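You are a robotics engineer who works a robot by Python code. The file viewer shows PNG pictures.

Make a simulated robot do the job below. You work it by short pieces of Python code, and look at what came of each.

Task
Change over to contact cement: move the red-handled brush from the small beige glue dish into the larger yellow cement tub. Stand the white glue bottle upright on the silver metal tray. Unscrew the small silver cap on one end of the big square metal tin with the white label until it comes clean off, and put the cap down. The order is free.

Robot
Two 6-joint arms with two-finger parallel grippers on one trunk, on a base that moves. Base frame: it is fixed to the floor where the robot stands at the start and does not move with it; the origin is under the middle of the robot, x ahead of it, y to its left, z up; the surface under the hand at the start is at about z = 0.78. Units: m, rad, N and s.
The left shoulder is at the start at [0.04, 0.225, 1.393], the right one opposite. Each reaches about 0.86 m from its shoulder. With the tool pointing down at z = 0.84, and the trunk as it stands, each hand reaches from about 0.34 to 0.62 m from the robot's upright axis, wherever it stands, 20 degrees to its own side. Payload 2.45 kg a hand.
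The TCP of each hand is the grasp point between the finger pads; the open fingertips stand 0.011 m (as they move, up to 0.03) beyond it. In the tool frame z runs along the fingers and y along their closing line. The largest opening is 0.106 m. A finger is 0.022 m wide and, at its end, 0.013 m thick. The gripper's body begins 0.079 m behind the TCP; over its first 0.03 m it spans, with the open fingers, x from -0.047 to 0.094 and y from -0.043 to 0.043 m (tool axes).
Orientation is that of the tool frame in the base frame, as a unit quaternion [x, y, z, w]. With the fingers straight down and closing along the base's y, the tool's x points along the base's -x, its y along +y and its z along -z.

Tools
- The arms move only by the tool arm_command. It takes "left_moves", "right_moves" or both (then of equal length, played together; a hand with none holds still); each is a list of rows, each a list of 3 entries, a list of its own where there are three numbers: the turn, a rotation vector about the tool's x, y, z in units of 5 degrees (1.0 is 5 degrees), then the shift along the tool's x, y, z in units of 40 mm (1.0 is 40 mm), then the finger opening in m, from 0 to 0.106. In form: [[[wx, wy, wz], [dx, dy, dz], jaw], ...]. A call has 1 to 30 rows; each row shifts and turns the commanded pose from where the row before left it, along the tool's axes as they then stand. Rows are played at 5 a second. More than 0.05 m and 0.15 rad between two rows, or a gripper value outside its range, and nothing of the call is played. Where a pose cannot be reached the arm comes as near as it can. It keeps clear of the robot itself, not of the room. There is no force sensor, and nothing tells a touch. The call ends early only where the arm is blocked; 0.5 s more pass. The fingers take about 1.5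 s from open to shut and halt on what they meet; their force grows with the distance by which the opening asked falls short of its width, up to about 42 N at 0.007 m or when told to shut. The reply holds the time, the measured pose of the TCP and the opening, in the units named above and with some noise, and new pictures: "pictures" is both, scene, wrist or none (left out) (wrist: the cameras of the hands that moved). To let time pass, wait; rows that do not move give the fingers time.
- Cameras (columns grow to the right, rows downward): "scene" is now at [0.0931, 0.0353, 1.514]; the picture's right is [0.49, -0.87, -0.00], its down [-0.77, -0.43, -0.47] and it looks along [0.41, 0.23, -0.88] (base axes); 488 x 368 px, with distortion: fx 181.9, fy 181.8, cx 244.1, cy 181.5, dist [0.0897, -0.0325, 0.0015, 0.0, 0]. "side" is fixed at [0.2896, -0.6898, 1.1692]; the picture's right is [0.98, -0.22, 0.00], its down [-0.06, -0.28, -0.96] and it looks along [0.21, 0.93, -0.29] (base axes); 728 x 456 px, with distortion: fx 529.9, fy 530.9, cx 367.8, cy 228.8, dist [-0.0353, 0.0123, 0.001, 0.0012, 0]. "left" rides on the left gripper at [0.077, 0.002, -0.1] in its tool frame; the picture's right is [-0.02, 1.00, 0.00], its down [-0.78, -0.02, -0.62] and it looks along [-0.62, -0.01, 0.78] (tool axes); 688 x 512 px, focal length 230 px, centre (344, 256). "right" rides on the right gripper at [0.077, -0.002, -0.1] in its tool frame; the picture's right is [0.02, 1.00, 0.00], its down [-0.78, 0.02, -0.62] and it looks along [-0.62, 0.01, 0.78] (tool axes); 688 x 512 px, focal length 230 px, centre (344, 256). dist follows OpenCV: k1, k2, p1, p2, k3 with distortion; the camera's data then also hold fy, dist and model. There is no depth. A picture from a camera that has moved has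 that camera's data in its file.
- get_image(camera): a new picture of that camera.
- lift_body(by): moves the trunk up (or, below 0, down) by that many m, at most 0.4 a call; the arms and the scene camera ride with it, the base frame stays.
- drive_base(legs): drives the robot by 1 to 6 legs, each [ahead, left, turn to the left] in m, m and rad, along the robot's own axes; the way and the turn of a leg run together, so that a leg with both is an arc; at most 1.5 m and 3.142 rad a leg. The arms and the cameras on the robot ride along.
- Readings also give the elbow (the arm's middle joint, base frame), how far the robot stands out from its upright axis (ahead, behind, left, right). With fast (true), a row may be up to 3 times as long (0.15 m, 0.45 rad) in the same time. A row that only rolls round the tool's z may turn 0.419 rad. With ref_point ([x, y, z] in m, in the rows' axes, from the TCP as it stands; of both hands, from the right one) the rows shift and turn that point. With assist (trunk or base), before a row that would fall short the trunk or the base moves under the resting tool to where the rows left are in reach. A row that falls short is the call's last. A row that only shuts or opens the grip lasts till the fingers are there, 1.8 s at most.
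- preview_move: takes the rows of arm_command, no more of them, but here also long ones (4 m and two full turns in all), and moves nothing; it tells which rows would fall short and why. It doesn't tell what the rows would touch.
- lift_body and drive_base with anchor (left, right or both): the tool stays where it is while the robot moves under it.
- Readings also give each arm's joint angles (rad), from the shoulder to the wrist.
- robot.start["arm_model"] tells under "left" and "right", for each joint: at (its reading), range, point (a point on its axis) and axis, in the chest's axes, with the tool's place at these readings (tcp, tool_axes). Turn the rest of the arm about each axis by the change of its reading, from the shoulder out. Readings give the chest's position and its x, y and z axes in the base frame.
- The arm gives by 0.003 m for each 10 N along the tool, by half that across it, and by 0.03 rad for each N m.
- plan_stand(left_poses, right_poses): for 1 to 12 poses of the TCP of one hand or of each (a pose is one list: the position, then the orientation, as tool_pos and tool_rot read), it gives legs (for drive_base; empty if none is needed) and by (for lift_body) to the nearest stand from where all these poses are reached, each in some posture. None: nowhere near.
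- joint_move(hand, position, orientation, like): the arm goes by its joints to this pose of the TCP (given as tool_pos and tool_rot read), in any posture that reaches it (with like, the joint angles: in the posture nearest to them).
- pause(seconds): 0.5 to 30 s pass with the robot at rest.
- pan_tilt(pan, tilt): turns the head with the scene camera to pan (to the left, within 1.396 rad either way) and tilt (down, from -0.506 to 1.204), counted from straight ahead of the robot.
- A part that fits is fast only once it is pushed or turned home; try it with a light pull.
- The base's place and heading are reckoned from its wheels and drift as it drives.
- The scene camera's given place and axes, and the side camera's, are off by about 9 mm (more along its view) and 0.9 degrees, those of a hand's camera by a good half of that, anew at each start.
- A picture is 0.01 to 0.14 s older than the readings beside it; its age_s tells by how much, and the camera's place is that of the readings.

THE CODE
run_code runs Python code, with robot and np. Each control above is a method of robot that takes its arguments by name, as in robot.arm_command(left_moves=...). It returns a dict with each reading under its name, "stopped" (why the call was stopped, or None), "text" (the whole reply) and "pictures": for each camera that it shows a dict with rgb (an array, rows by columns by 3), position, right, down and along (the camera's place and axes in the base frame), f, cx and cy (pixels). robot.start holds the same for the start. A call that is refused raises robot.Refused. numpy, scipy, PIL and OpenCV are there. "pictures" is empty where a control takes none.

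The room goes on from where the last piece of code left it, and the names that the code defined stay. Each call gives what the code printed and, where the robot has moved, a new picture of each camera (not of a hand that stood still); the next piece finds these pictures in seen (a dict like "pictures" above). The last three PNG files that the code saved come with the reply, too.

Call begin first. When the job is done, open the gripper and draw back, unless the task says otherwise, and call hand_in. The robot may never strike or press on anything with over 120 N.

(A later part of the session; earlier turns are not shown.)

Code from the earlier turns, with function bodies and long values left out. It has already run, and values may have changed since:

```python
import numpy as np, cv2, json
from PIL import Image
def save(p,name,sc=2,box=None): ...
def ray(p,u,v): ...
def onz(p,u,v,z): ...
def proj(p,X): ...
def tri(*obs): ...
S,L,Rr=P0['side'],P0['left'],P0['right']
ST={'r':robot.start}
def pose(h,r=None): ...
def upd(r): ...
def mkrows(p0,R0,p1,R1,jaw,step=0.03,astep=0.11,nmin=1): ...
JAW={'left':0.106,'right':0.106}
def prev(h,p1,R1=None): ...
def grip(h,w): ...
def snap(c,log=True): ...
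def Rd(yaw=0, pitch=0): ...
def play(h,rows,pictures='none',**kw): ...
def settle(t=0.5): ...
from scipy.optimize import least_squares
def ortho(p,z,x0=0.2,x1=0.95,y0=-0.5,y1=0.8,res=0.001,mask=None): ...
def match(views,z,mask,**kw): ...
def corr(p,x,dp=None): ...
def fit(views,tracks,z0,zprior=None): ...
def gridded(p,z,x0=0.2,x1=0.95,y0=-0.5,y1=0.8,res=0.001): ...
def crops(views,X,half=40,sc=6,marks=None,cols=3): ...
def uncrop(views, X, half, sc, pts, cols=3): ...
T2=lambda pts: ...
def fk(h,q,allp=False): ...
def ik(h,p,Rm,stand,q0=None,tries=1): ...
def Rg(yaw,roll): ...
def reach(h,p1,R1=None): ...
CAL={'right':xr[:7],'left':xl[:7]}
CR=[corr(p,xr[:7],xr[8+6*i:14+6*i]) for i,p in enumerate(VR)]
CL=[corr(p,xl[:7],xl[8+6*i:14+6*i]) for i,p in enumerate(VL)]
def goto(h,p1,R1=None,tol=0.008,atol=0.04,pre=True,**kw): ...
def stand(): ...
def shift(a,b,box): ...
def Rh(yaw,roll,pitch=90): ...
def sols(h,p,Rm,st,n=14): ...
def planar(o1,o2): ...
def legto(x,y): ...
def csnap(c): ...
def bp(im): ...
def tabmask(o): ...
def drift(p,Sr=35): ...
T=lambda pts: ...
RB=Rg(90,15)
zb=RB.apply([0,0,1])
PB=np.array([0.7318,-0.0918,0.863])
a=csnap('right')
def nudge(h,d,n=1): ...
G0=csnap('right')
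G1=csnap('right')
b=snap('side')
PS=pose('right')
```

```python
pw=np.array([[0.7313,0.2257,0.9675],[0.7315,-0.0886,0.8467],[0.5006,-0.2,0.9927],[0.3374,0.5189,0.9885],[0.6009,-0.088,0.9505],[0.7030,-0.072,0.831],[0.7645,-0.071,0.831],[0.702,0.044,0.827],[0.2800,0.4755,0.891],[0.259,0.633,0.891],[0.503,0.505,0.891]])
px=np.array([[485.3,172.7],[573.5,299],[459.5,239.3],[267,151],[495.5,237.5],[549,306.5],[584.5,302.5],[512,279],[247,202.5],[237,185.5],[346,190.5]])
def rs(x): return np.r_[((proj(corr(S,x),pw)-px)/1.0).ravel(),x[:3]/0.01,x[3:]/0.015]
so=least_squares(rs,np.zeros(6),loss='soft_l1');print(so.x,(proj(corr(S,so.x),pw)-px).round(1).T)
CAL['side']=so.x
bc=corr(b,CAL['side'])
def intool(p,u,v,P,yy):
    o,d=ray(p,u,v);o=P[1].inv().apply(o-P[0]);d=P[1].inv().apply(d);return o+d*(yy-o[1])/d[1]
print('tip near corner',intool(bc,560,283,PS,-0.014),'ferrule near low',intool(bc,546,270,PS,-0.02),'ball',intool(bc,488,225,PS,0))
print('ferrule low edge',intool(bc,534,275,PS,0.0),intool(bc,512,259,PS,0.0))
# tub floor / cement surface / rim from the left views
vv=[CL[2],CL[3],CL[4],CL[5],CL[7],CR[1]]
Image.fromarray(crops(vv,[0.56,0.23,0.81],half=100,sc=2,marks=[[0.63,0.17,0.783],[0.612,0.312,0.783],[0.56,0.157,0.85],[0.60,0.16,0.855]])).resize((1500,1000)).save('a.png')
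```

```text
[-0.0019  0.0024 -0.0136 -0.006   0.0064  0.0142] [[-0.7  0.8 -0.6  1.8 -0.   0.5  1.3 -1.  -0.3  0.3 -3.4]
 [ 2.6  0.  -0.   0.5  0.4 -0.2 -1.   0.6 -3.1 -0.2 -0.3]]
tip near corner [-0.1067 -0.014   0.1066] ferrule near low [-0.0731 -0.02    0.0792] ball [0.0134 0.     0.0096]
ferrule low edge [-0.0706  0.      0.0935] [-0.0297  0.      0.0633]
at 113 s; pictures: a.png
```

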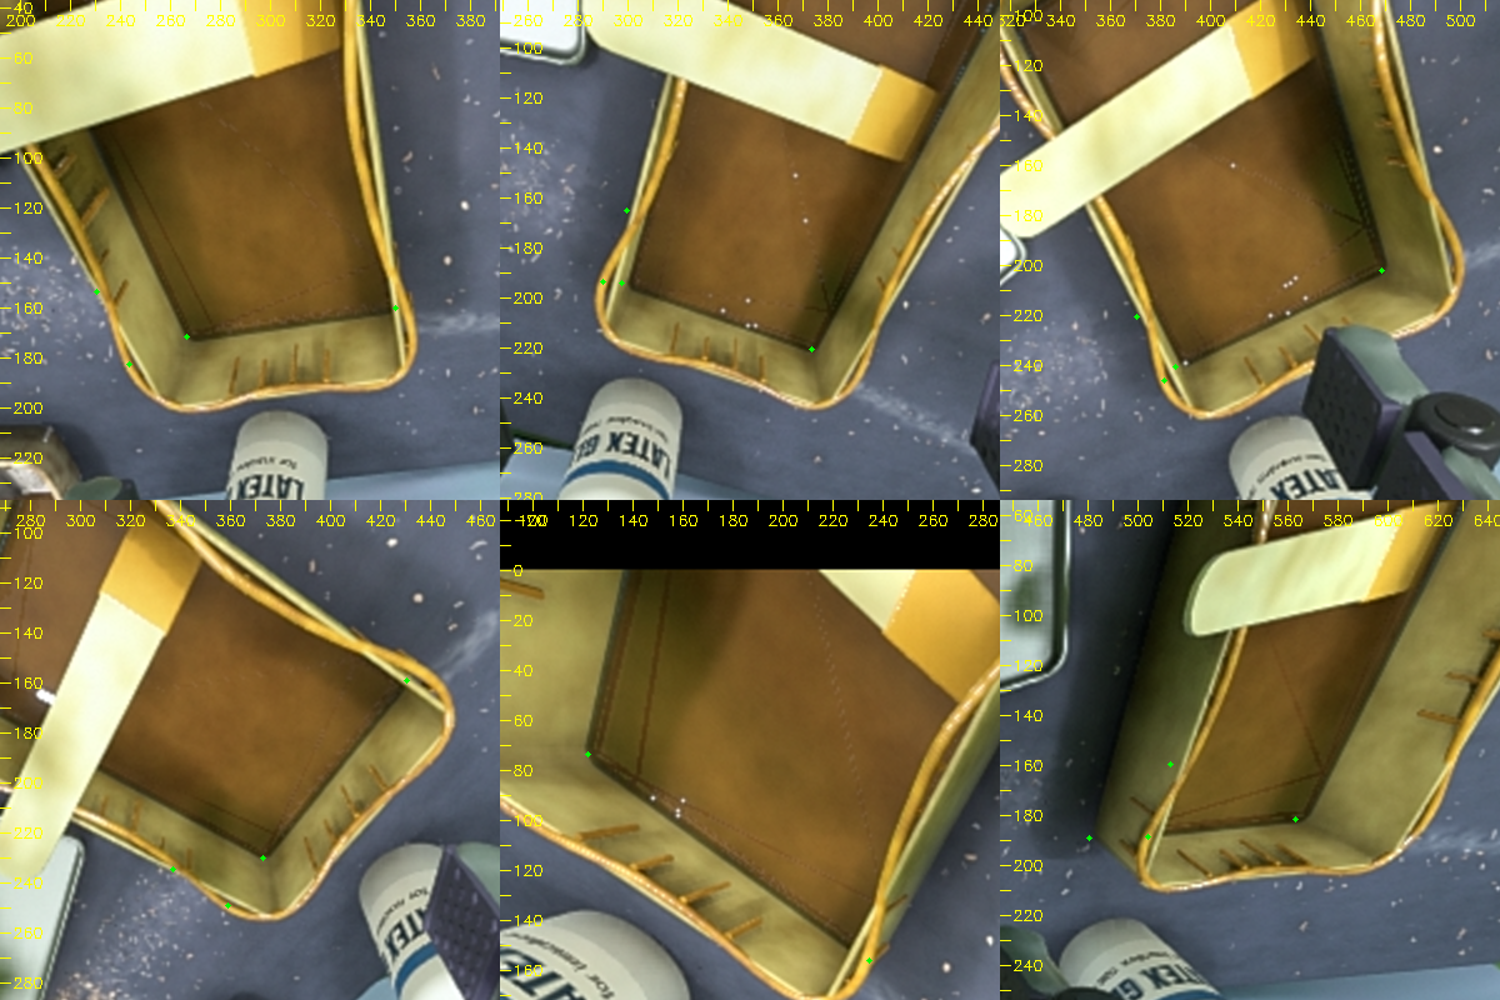

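```python
T3=lambda pts:tri(*uncrop(vv,[0.56,0.23,0.81],100,2,[(x/1.25,y/1.25) for x,y in pts]))
print('surf far right',T3([(190,341),(266,858),(591,760)]))
print('surf far left',T3([(815,351),(1386,264),(1303,820)]))
print('drip tops',T3([(124,279),(207,880),(543,594)]))
goto('right',[0.57,0.0,1.02],Rd(60,0),step=0.02,astep=0.1)
goto('right',[0.565,0.145,1.01],Rd(97,-1),step=0.02,astep=0.1);settle()
a=csnap('right');drift(a)
P=pose('right');tipT=np.array([-0.1067,0,0.1066]);print('tip',P[0]+P[1].apply(tipT))
save(a,'a.png',2)
```

```text
surf far right (array([0.6281, 0.1742, 0.7897]), [0.0006, 0.0004, 0.0007])
surf far left (array([0.6101, 0.3144, 0.7851]), [0.0006, 0.0021, 0.0016])
drip tops (array([0.5961, 0.1358, 0.7806]), [0.0068, 0.0145, 0.0088])
right at [0.5691 0.0006 1.0219] err [-0.0009  0.0006  0.0019] ang 0.0052 w 0.0219 q [2.733, 0.557, 0.0, 2.101, -0.798, -0.738, -0.25]
right at [0.5662 0.145  1.0109] err [0.0012 0.     0.0009] ang 0.0022 w 0.0219 q [2.559, -0.161, 0.0, 1.943, 0.201, -0.625, -1.379]
n 54 / 54 scale 0.9961 rot -0.32 deg at [0.6151 0.0857] shift [ 0.0006 -0.0022]
tip [0.5529 0.248  0.9016]
at 118 s; pictures: scene, right, side, a.png
```

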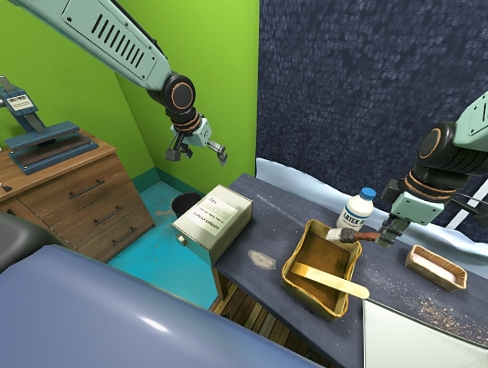

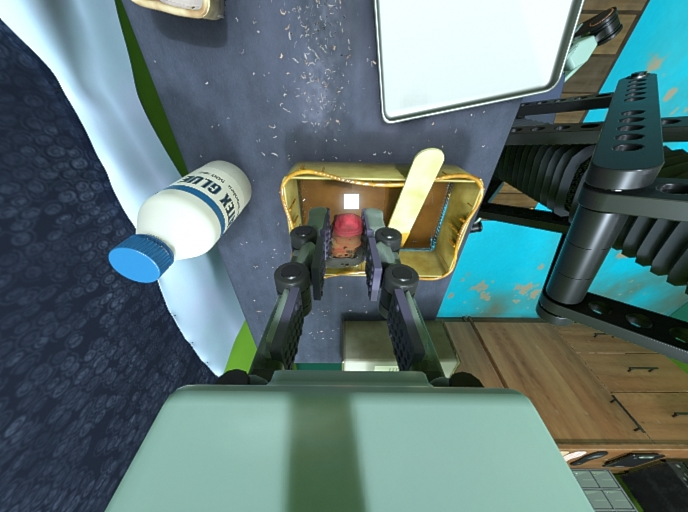

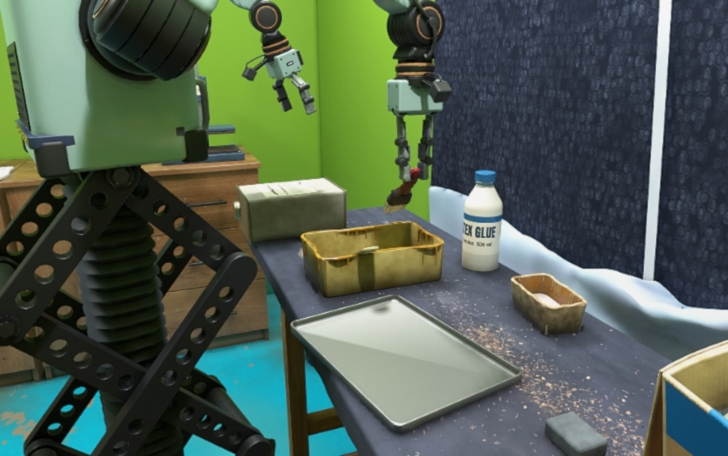

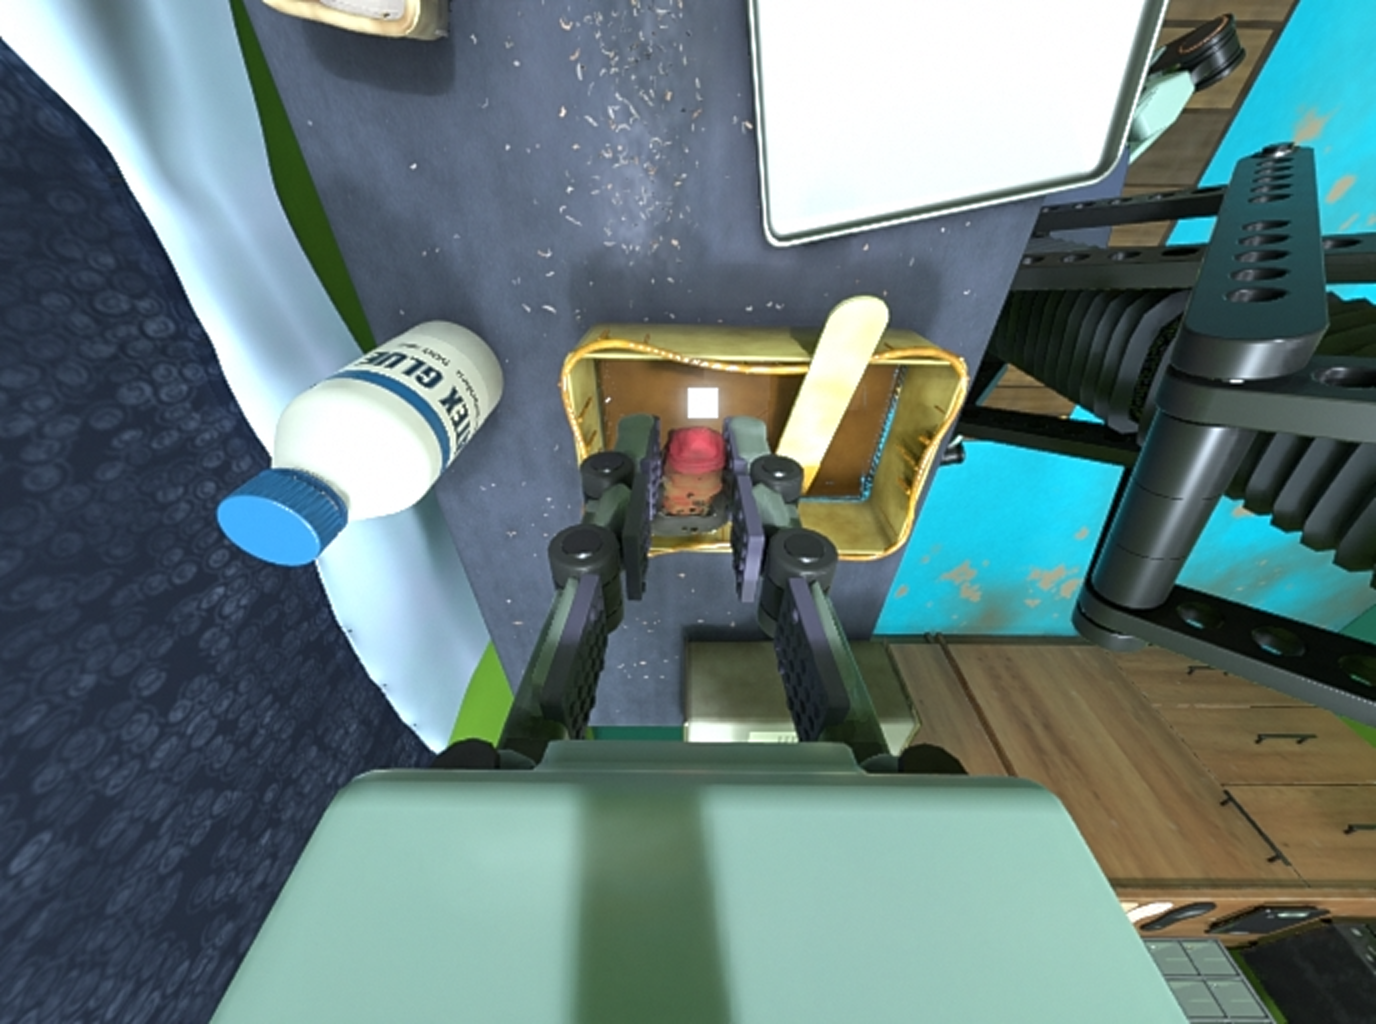

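```python
A1=a
goto('right',[0.562,0.18,0.955],Rd(97,-1),step=0.012);settle()
A2=csnap('right')
for z in (0.84,0.85,0.86): print(z,onz(A1,347,183,z),onz(CL[2],225,138,z))
save(np.hstack([A1['rgb'][130:300,270:420],A2['rgb'][130:300,270:420]]),'a.png',5)
```

```text
PREVIEW [0.562, 0.18, 0.955] right hand would fall short: row 2 (row 2: the arm would meet the robot's body; short by 0.008 m and 0.0 rad; the last pose is in reach with the trunk moved by 0.05 m; with assist the robot looks for a place from which the rows are in reach)
Traceback (most recent call last):
  File "code29", line 3, in <module>
    goto('right',[0.562,0.18,0.955],Rd(97,-1),step=0.012);settle()
    ~~~~^^^^^^^^^^^^^^^^^^^^^^^^^^^^^^^^^^^^^^^^^^^^^^^^^
  File "code14", line 6, in goto
    if pre and not reach(h,p1,R1): raise RuntimeError('not in reach')
                                   ^^^^^^^^^^^^^^^^^^^^^^^^^^^^^^^^^^
RuntimeError: not in reach
at 118 s; pictures: scene, side
```

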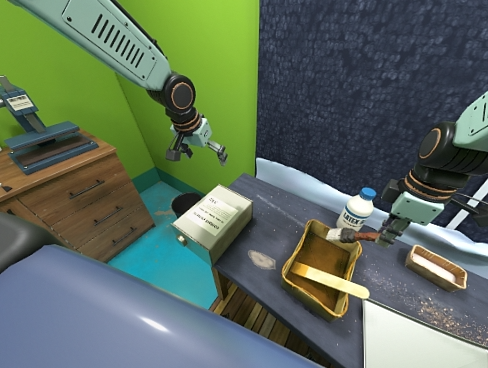

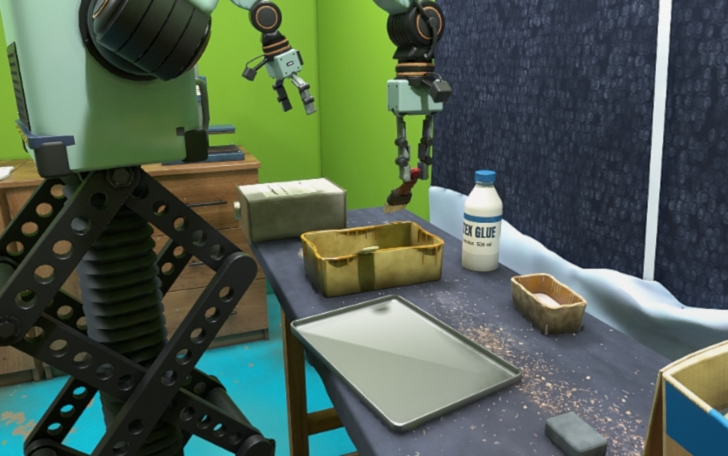

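```python
r=upd(robot.lift_body(by=0.06,anchor='right'));print(pose('right')[0],stand())
print(reach('right',[0.563,0.155,0.89],Rd(97,-1)))
goto('right',[0.563,0.165,0.95],Rd(97,-1),step=0.012);settle()
A2=csnap('right')
for z in (0.84,0.85,0.86): print(z,onz(A1,347,183,z),onz(CL[2],225,138,z))
save(np.hstack([A1['rgb'][130:300,270:420],A2['rgb'][130:300,270:420]]),'a.png',5)
```

```text
[0.5644 0.145  1.0086] (0.079, 0.15, np.float64(0.39023716490425886), -0.11720000000000019)
True
right at [0.5637 0.1647 0.9521] err [ 0.0007 -0.0003  0.0021] ang 0.002 w 0.0219 q [2.239, -0.215, 0.0, 1.855, 0.304, -0.396, -1.417]
0.84 [0.5583 0.1684 0.84  ] [0.5446 0.1531 0.84  ]
0.85 [0.5589 0.1649 0.85  ] [0.5397 0.1582 0.85  ]
0.86 [0.5596 0.1615 0.86  ] [0.5349 0.1633 0.86  ]
at 122 s; pictures: scene, right, left, side, a.png
```

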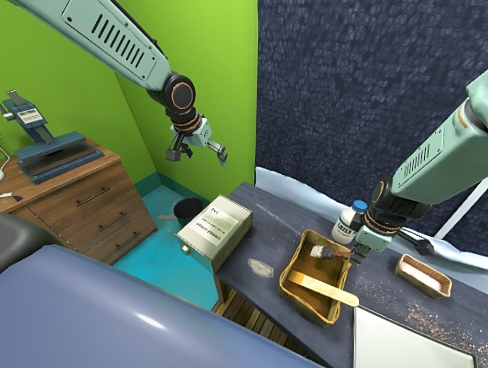

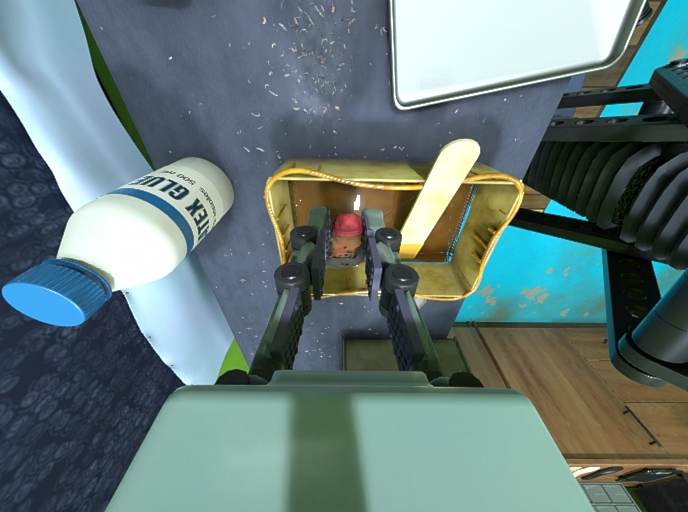

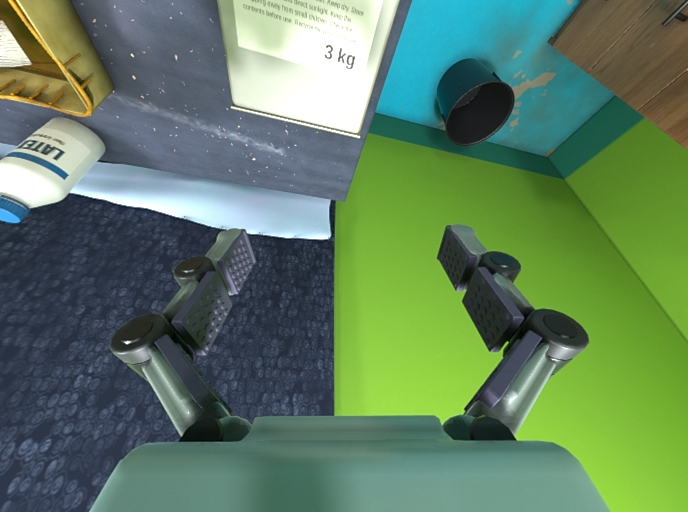

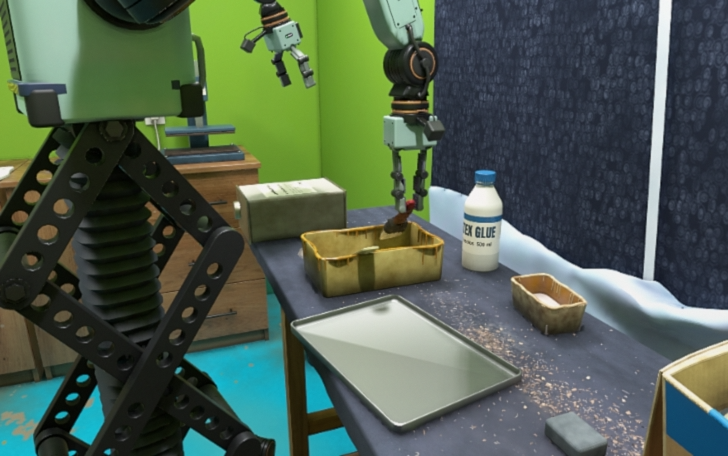

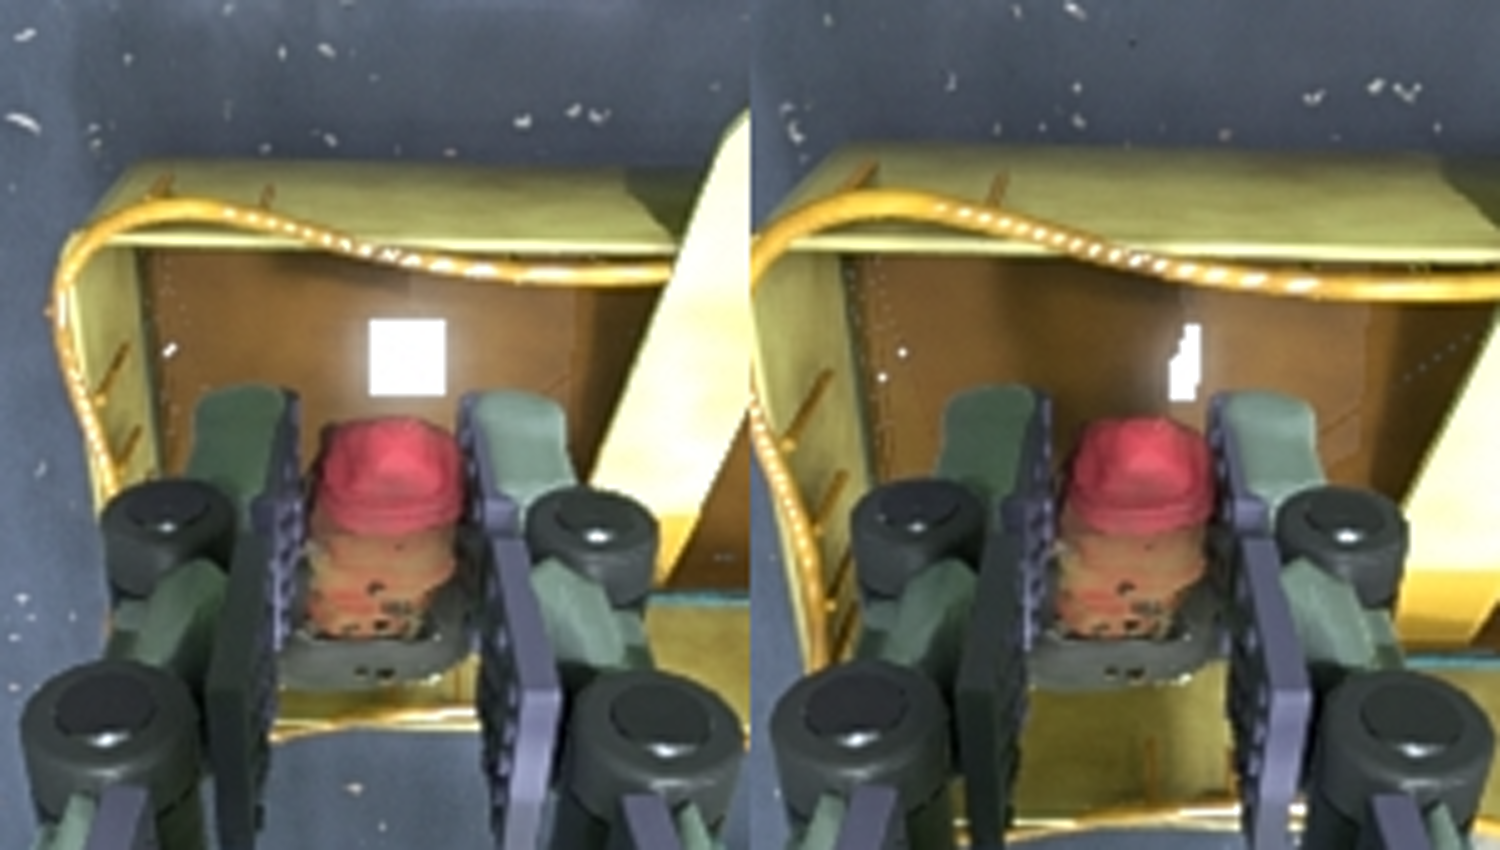

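```python
RT=Rd(97,-1)
goto('right',[0.563,0.155,0.912],RT,step=0.01);settle()
ref=snap('right');box=(334,236,360,266)
ims=[ref]
for k in range(6):
    d=np.array([0.563,0.152,0])-pose('right')[0];
    nudge('right',[0,-0.0008,-0.004])
    a=snap('right');sh=shift(ref,a,box);print('   brush shift',sh);ims.append(a)
    if abs(sh[1][1])>0.5 or pose('right')[0][2]<0.8915:break
save(np.hstack([i['rgb'][170:300,290:400] for i in (ims[0],ims[-1])]),'a.png',6)
save(snap('side'),'b.png',7,(330,170,470,290))
```

```text
right at [0.5634 0.1548 0.9111] err [ 0.0004 -0.0002 -0.0009] ang 0.0037 w 0.0219 q [2.131, -0.175, 0.0, 1.833, 0.264, -0.302, -1.408]
right [0.564  0.1545 0.9078] 0.0219
   brush shift (0.999, array([ 0.0361, -0.0276], dtype=float32), 0.05)
right [0.563  0.1534 0.9053] 0.0219
   brush shift (0.996, array([0.0294, 0.0109], dtype=float32), 0.03)
right [0.563  0.1521 0.8986] 0.0219
   brush shift (0.995, array([ 0.0665, -0.0153], dtype=float32), 0.04)
right [0.5644 0.1506 0.8954] 0.0219
   brush shift (0.996, array([-0.0263,  0.0241], dtype=float32), -0.07)
right [0.5637 0.1508 0.8928] 0.0219
   brush shift (0.943, array([-0.0952,  0.4197], dtype=float32), -0.51)
right [0.5638 0.1518 0.8932] 0.0219
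   brush shift (0.94, array([-0.2137,  0.6907], dtype=float32), -1.27)
at 128 s; pictures: scene, right, side, a.png, b.png
```

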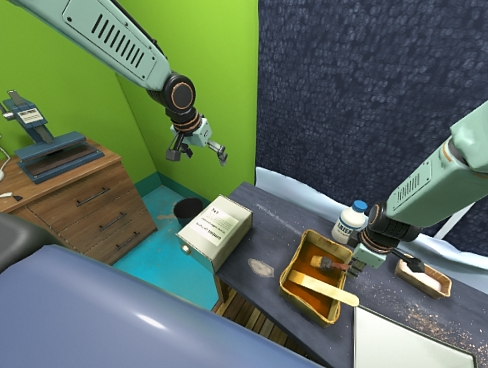

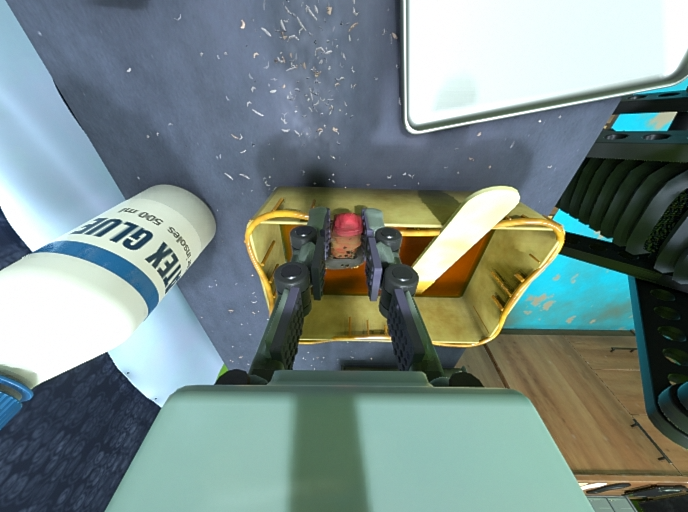

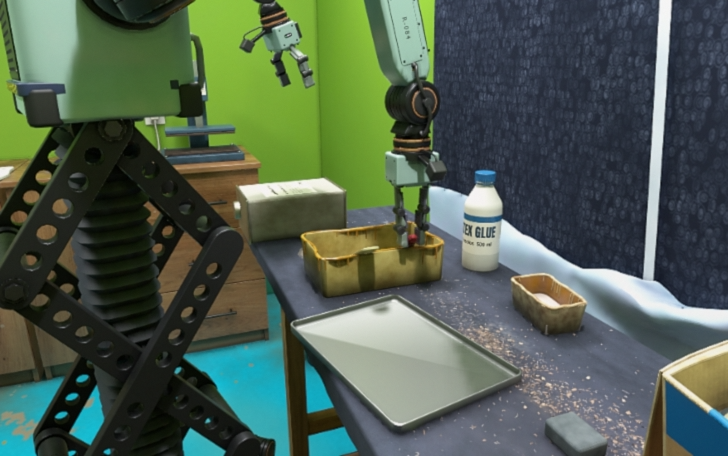

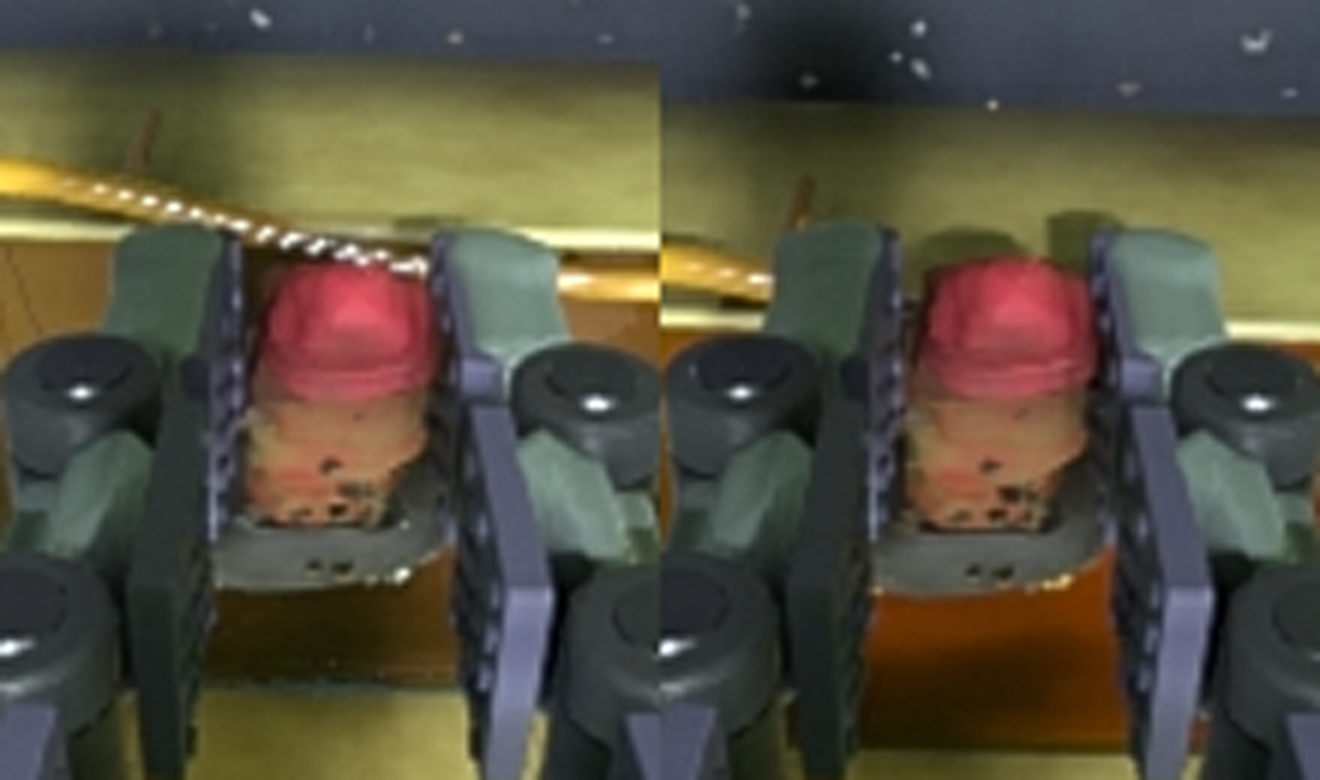

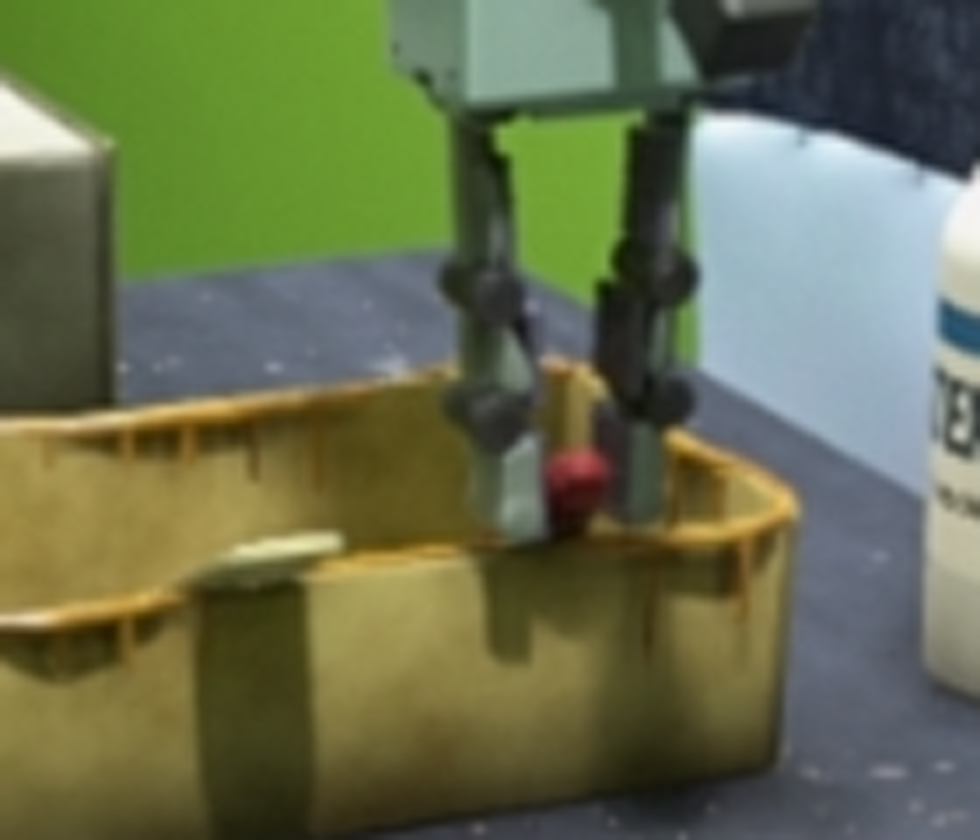

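```python
nudge('right',[0,-0.003,0.005],2)
grip('right',0.026);settle()
a1=snap('right')
grip('right',0.04);settle(1.0)
a2=snap('right')
save(np.hstack([i['rgb'][170:300,290:400] for i in (a1,a2)]),'a.png',6)
save(snap('side'),'b.png',7,(330,170,470,290))
```

```text
right [0.5644 0.1471 0.8936] 0.0219
right width 0.0264
right width 0.0401
at 132 s; pictures: scene, right, side, a.png, b.png
```

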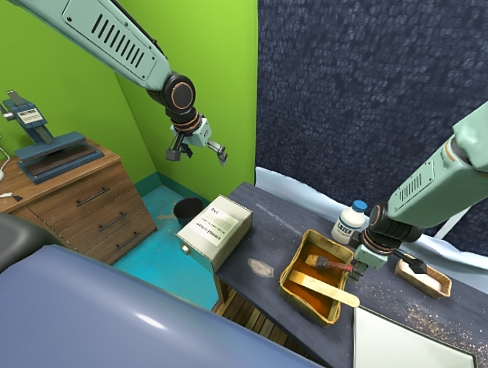

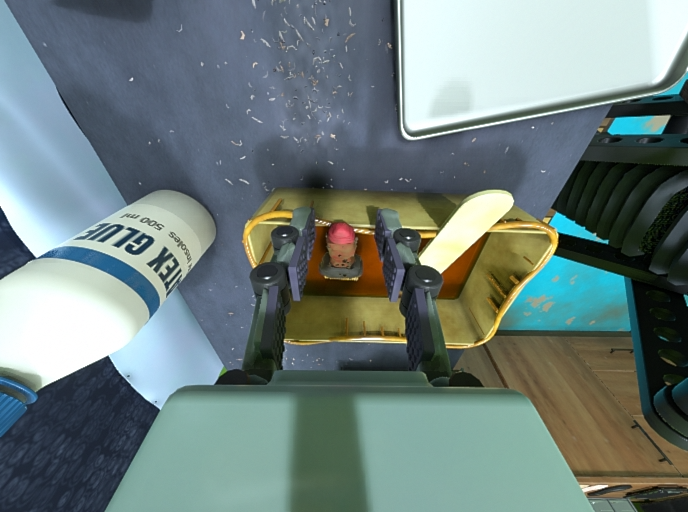

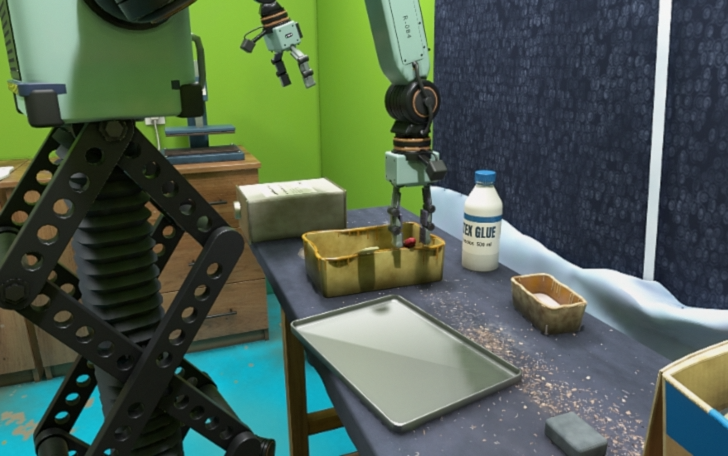

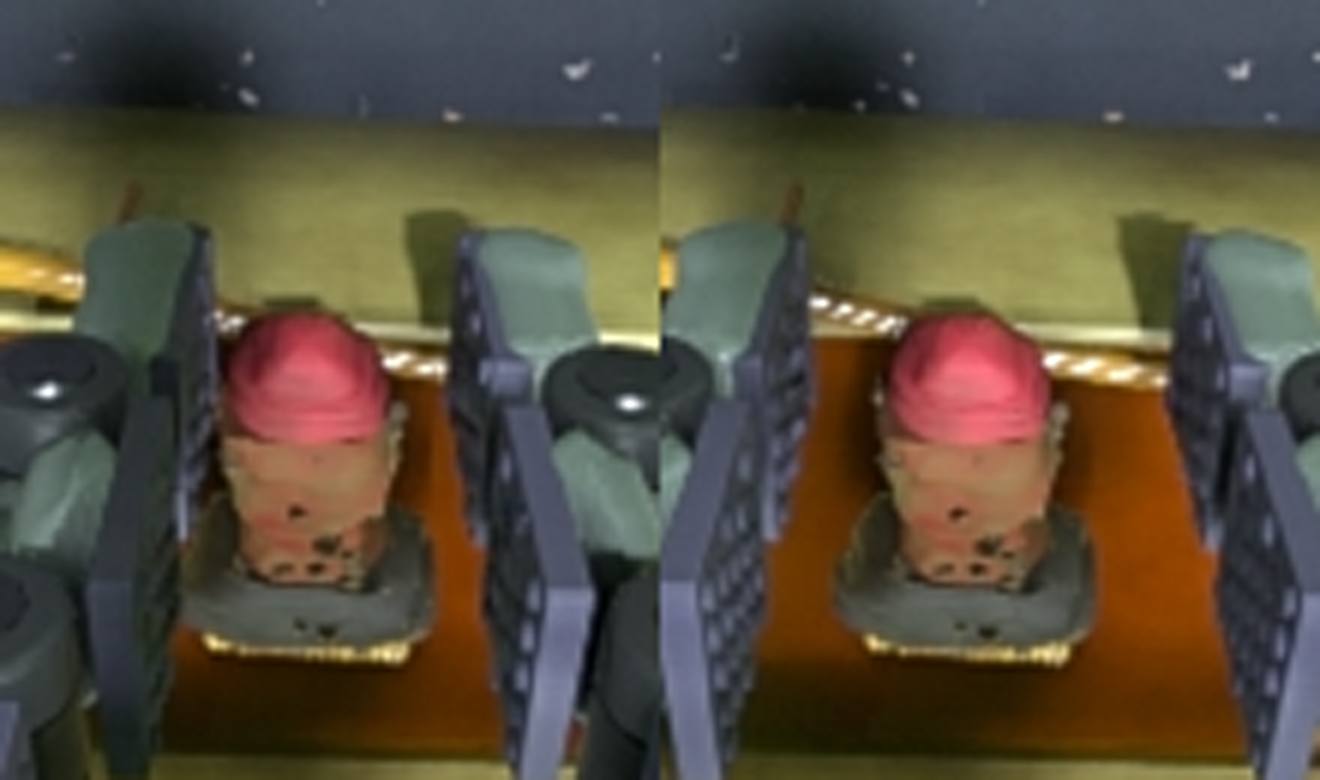

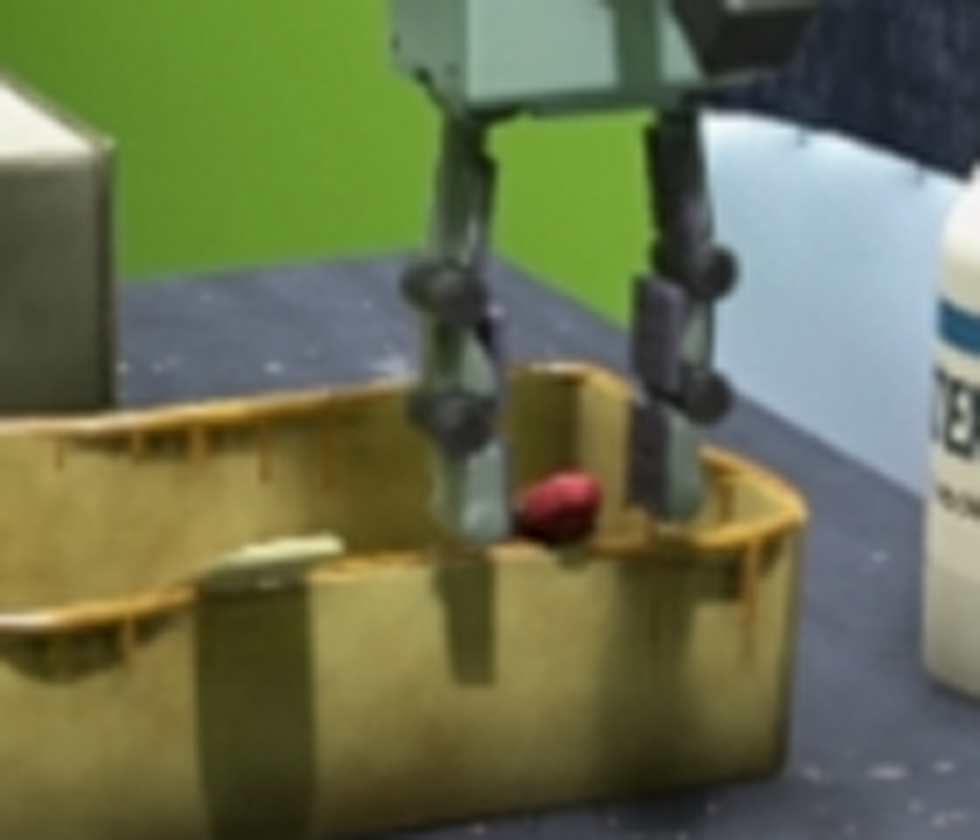

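```python
goto('right',[0.565,0.14,0.95],RT,step=0.012)
goto('right',[0.565,0.12,1.03],RT,step=0.02);settle()
B1=csnap('right')
goto('right',[0.60,0.15,1.04],Rd(22,10),jaw=0.106,step=0.02);settle()
B2=csnap('right');drift(B2)
save(B1,'a.png',4,(230,120,520,330));save(B2,'b.png',2)
```

```text
right at [0.5655 0.1396 0.9484] err [ 0.0005 -0.0004 -0.0016] ang 0.0025 w 0.0401 q [2.241, -0.129, 0.0, 1.892, 0.185, -0.358, -1.377]
right at [0.5667 0.12   1.0319] err [0.0017 0.     0.0019] ang 0.0035 w 0.0401 q [2.473, -0.065, 0.0, 1.981, 0.073, -0.499, -1.328]
right at [0.6003 0.1511 1.0396] err [ 0.0003  0.0011 -0.0004] ang 0.0077 w 0.1055 q [2.48, -0.112, 0.0, 1.957, 0.223, -0.358, -0.115]
n 180 / 181 scale 1.0013 rot -0.36 deg at [0.6343 0.1407] shift [ 0.0031 -0.0029]
at 139 s; pictures: scene, right, side, a.png, b.png
```

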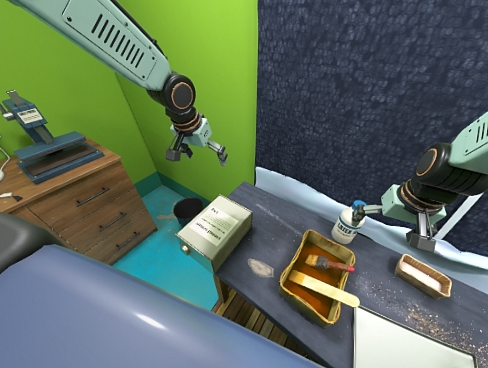

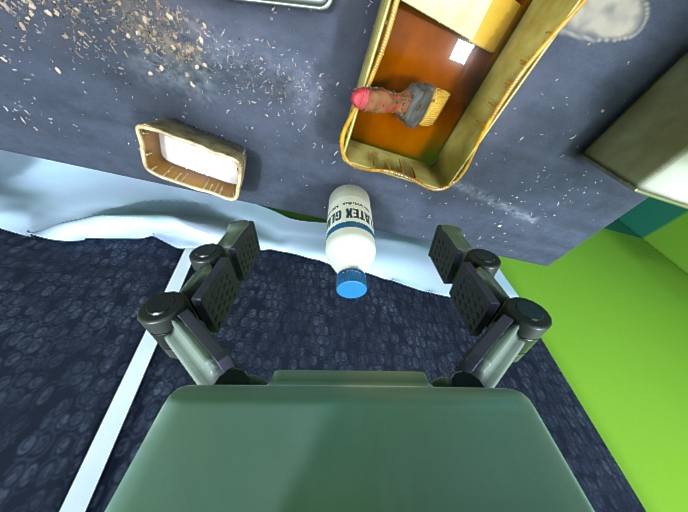

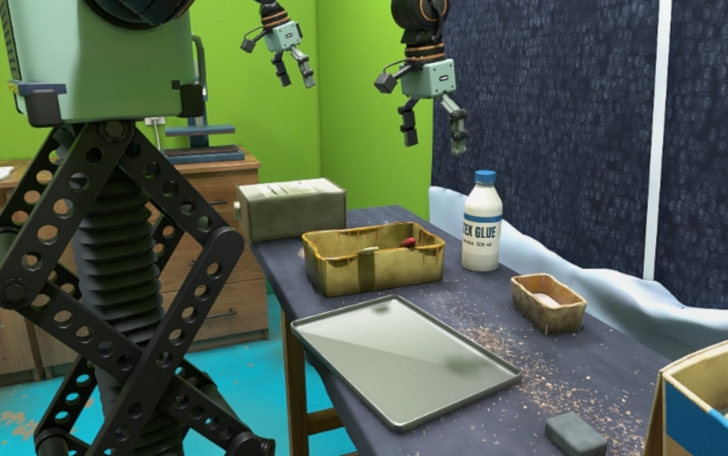

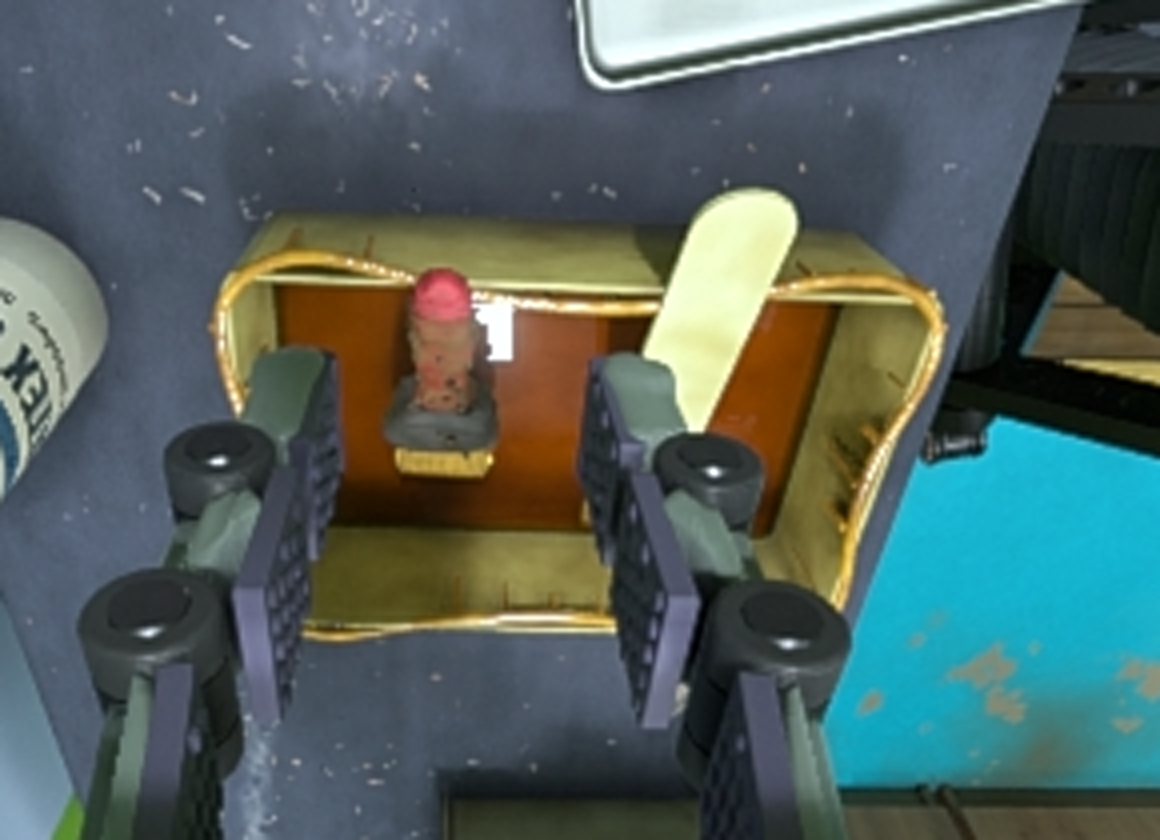

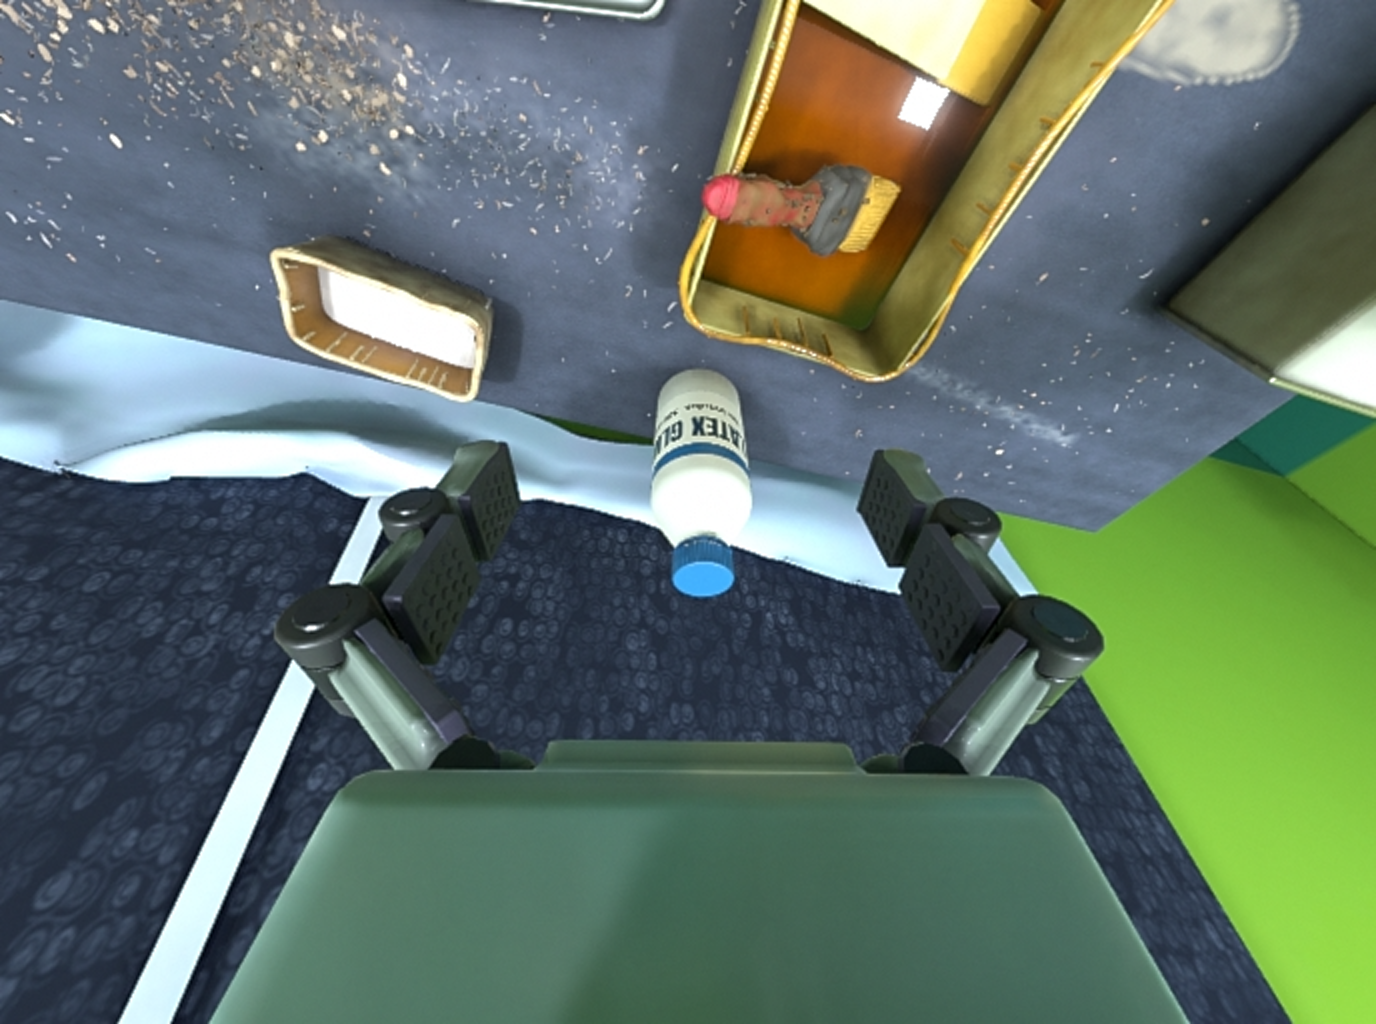

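```python
print(onz(B2,351.5,289,0.9675),onz(A2,41,305,0.9675),tri((B2,351.5,289),(A2,41,305),(A1,134,263)))
st=stand();print(st)
for dz in (st[3],-0.18,0):
  s_=st[:3]+(dz,)
  print(dz)
  for nm,p,Rm in [('bottle',[0.734,0.223,0.908],Rd(22,12)),('above',[0.715,0.215,1.0],Rd(22,12)),('tray',[0.485,-0.06,0.91],Rd(0,12)),('trayup',[0.485,-0.06,1.02],Rd(0,12))]:
    print('  ',nm,ik('right',p,Rm,s_))
s_=(-0.04,0.1,0.2,st[3])
for nm,p,Rm in [('tray',[0.485,-0.06,0.91],Rd(10,12)),('trayup',[0.485,-0.06,1.02],Rd(10,12))]:
    print('  ',nm,ik('right',p,Rm,s_))
```

```text
[0.7367 0.2199 0.9675] [0.7383 0.2216 0.9675] (array([0.7313, 0.2165, 0.9706]), [0.0012, 0.0008, 0.0017])
(0.0789, 0.1512, np.float64(0.3901446776128245), -0.11740000000000017)
-0.11740000000000017
   bottle (0.0, array([ 1.8583, -0.088 ,  0.    ,  1.1405,  0.0115, -0.5081,  0.0838]))
   above (0.0, array([ 2.13  , -0.102 ,  0.    ,  1.3737,  0.0647, -0.5461,  0.0466]))
   tray (0.0, array([ 2.4395,  1.3753,  0.    ,  2.4148, -2.2942, -0.9888,  1.5838]))
   trayup (0.0241, array([ 2.9171,  1.4535,  0.    ,  2.4633, -1.8306, -1.3588,  1.3479]))
-0.18
   bottle (0.0, array([ 2.0107, -0.0928,  0.    ,  1.2294,  0.0368, -0.5713,  0.0655]))
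   above (0.0, array([ 2.2581, -0.1035,  0.    ,  1.394 ,  0.0761, -0.6539,  0.0376]))
   tray (0.0151, array([ 2.7647,  1.573 ,  0.    ,  2.4633, -2.0544, -1.3379,  1.3639]))
   trayup (0.0405, array([ 2.9171,  0.8841,  0.    ,  2.4633, -1.4985, -0.9838,  1.3996]))
0
   bottle (0.0, array([ 1.5019, -0.0751,  0.    ,  0.7942, -0.0457, -0.4994,  0.1184]))
   above (0.0, array([ 1.8434, -0.0919,  0.    ,  1.2196,  0.0112, -0.4141,  0.0875]))
   tray (0.0, array([ 1.8023,  0.6352,  0.    ,  2.1374,  0.155 ,  0.5893, -0.3841]))
   trayup (0.0, array([ 2.3692,  1.2621,  0.    ,  2.4007, -2.3347, -0.8956,  1.6954]))
   tray (0.0, array([ 2.1267,  0.1353,  0.    ,  1.8741, -0.9129, -0.0645,  0.8094]))
   trayup (0.0, array([ 2.4382,  0.1544,  0.    ,  1.9795, -0.3932, -0.262 ,  0.2835]))
at 139 s; pictures: none, as the robot has not moved
```

```python
RBo=Rd(22,12);zb=RBo.apply([0,0,1]);PBo=np.array([0.735,0.220,0.908])
goto('right',PBo-0.10*zb,RBo,step=0.02);settle()
B3=csnap('right')
goto('right',PBo-0.06*zb,RBo,step=0.012);settle()
B4=csnap('right')
def ring(c,r_,n=16): return [[c[0]+r_*np.cos(t),c[1]+r_*np.sin(t),c[2]] for t in np.linspace(0,2*np.pi,n,endpoint=False)]
mk=ring([0.735,0.22,0.9675],0.016)+ring([0.735,0.22,0.78],0.032)+ring([0.735,0.22,0.9],0.032)
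Image.fromarray(crops([B3,B4],[0.735,0.22,0.92],half=120,sc=3,marks=mk,cols=2)).save('a.png')
```

```text
right at [0.7156 0.2111 1.005 ] err [-0.0001 -0.0011 -0.0008] ang 0.0071 w 0.1055 q [2.149, -0.098, 0.0, 1.389, 0.051, -0.545, 0.059]
right at [0.7254 0.2137 0.9678] err [ 0.002  -0.0016  0.0011] ang 0.0061 w 0.1055 q [2.039, -0.087, 0.0, 1.306, 0.047, -0.522, 0.047]
at 143 s; pictures: scene, right, side, a.png
```

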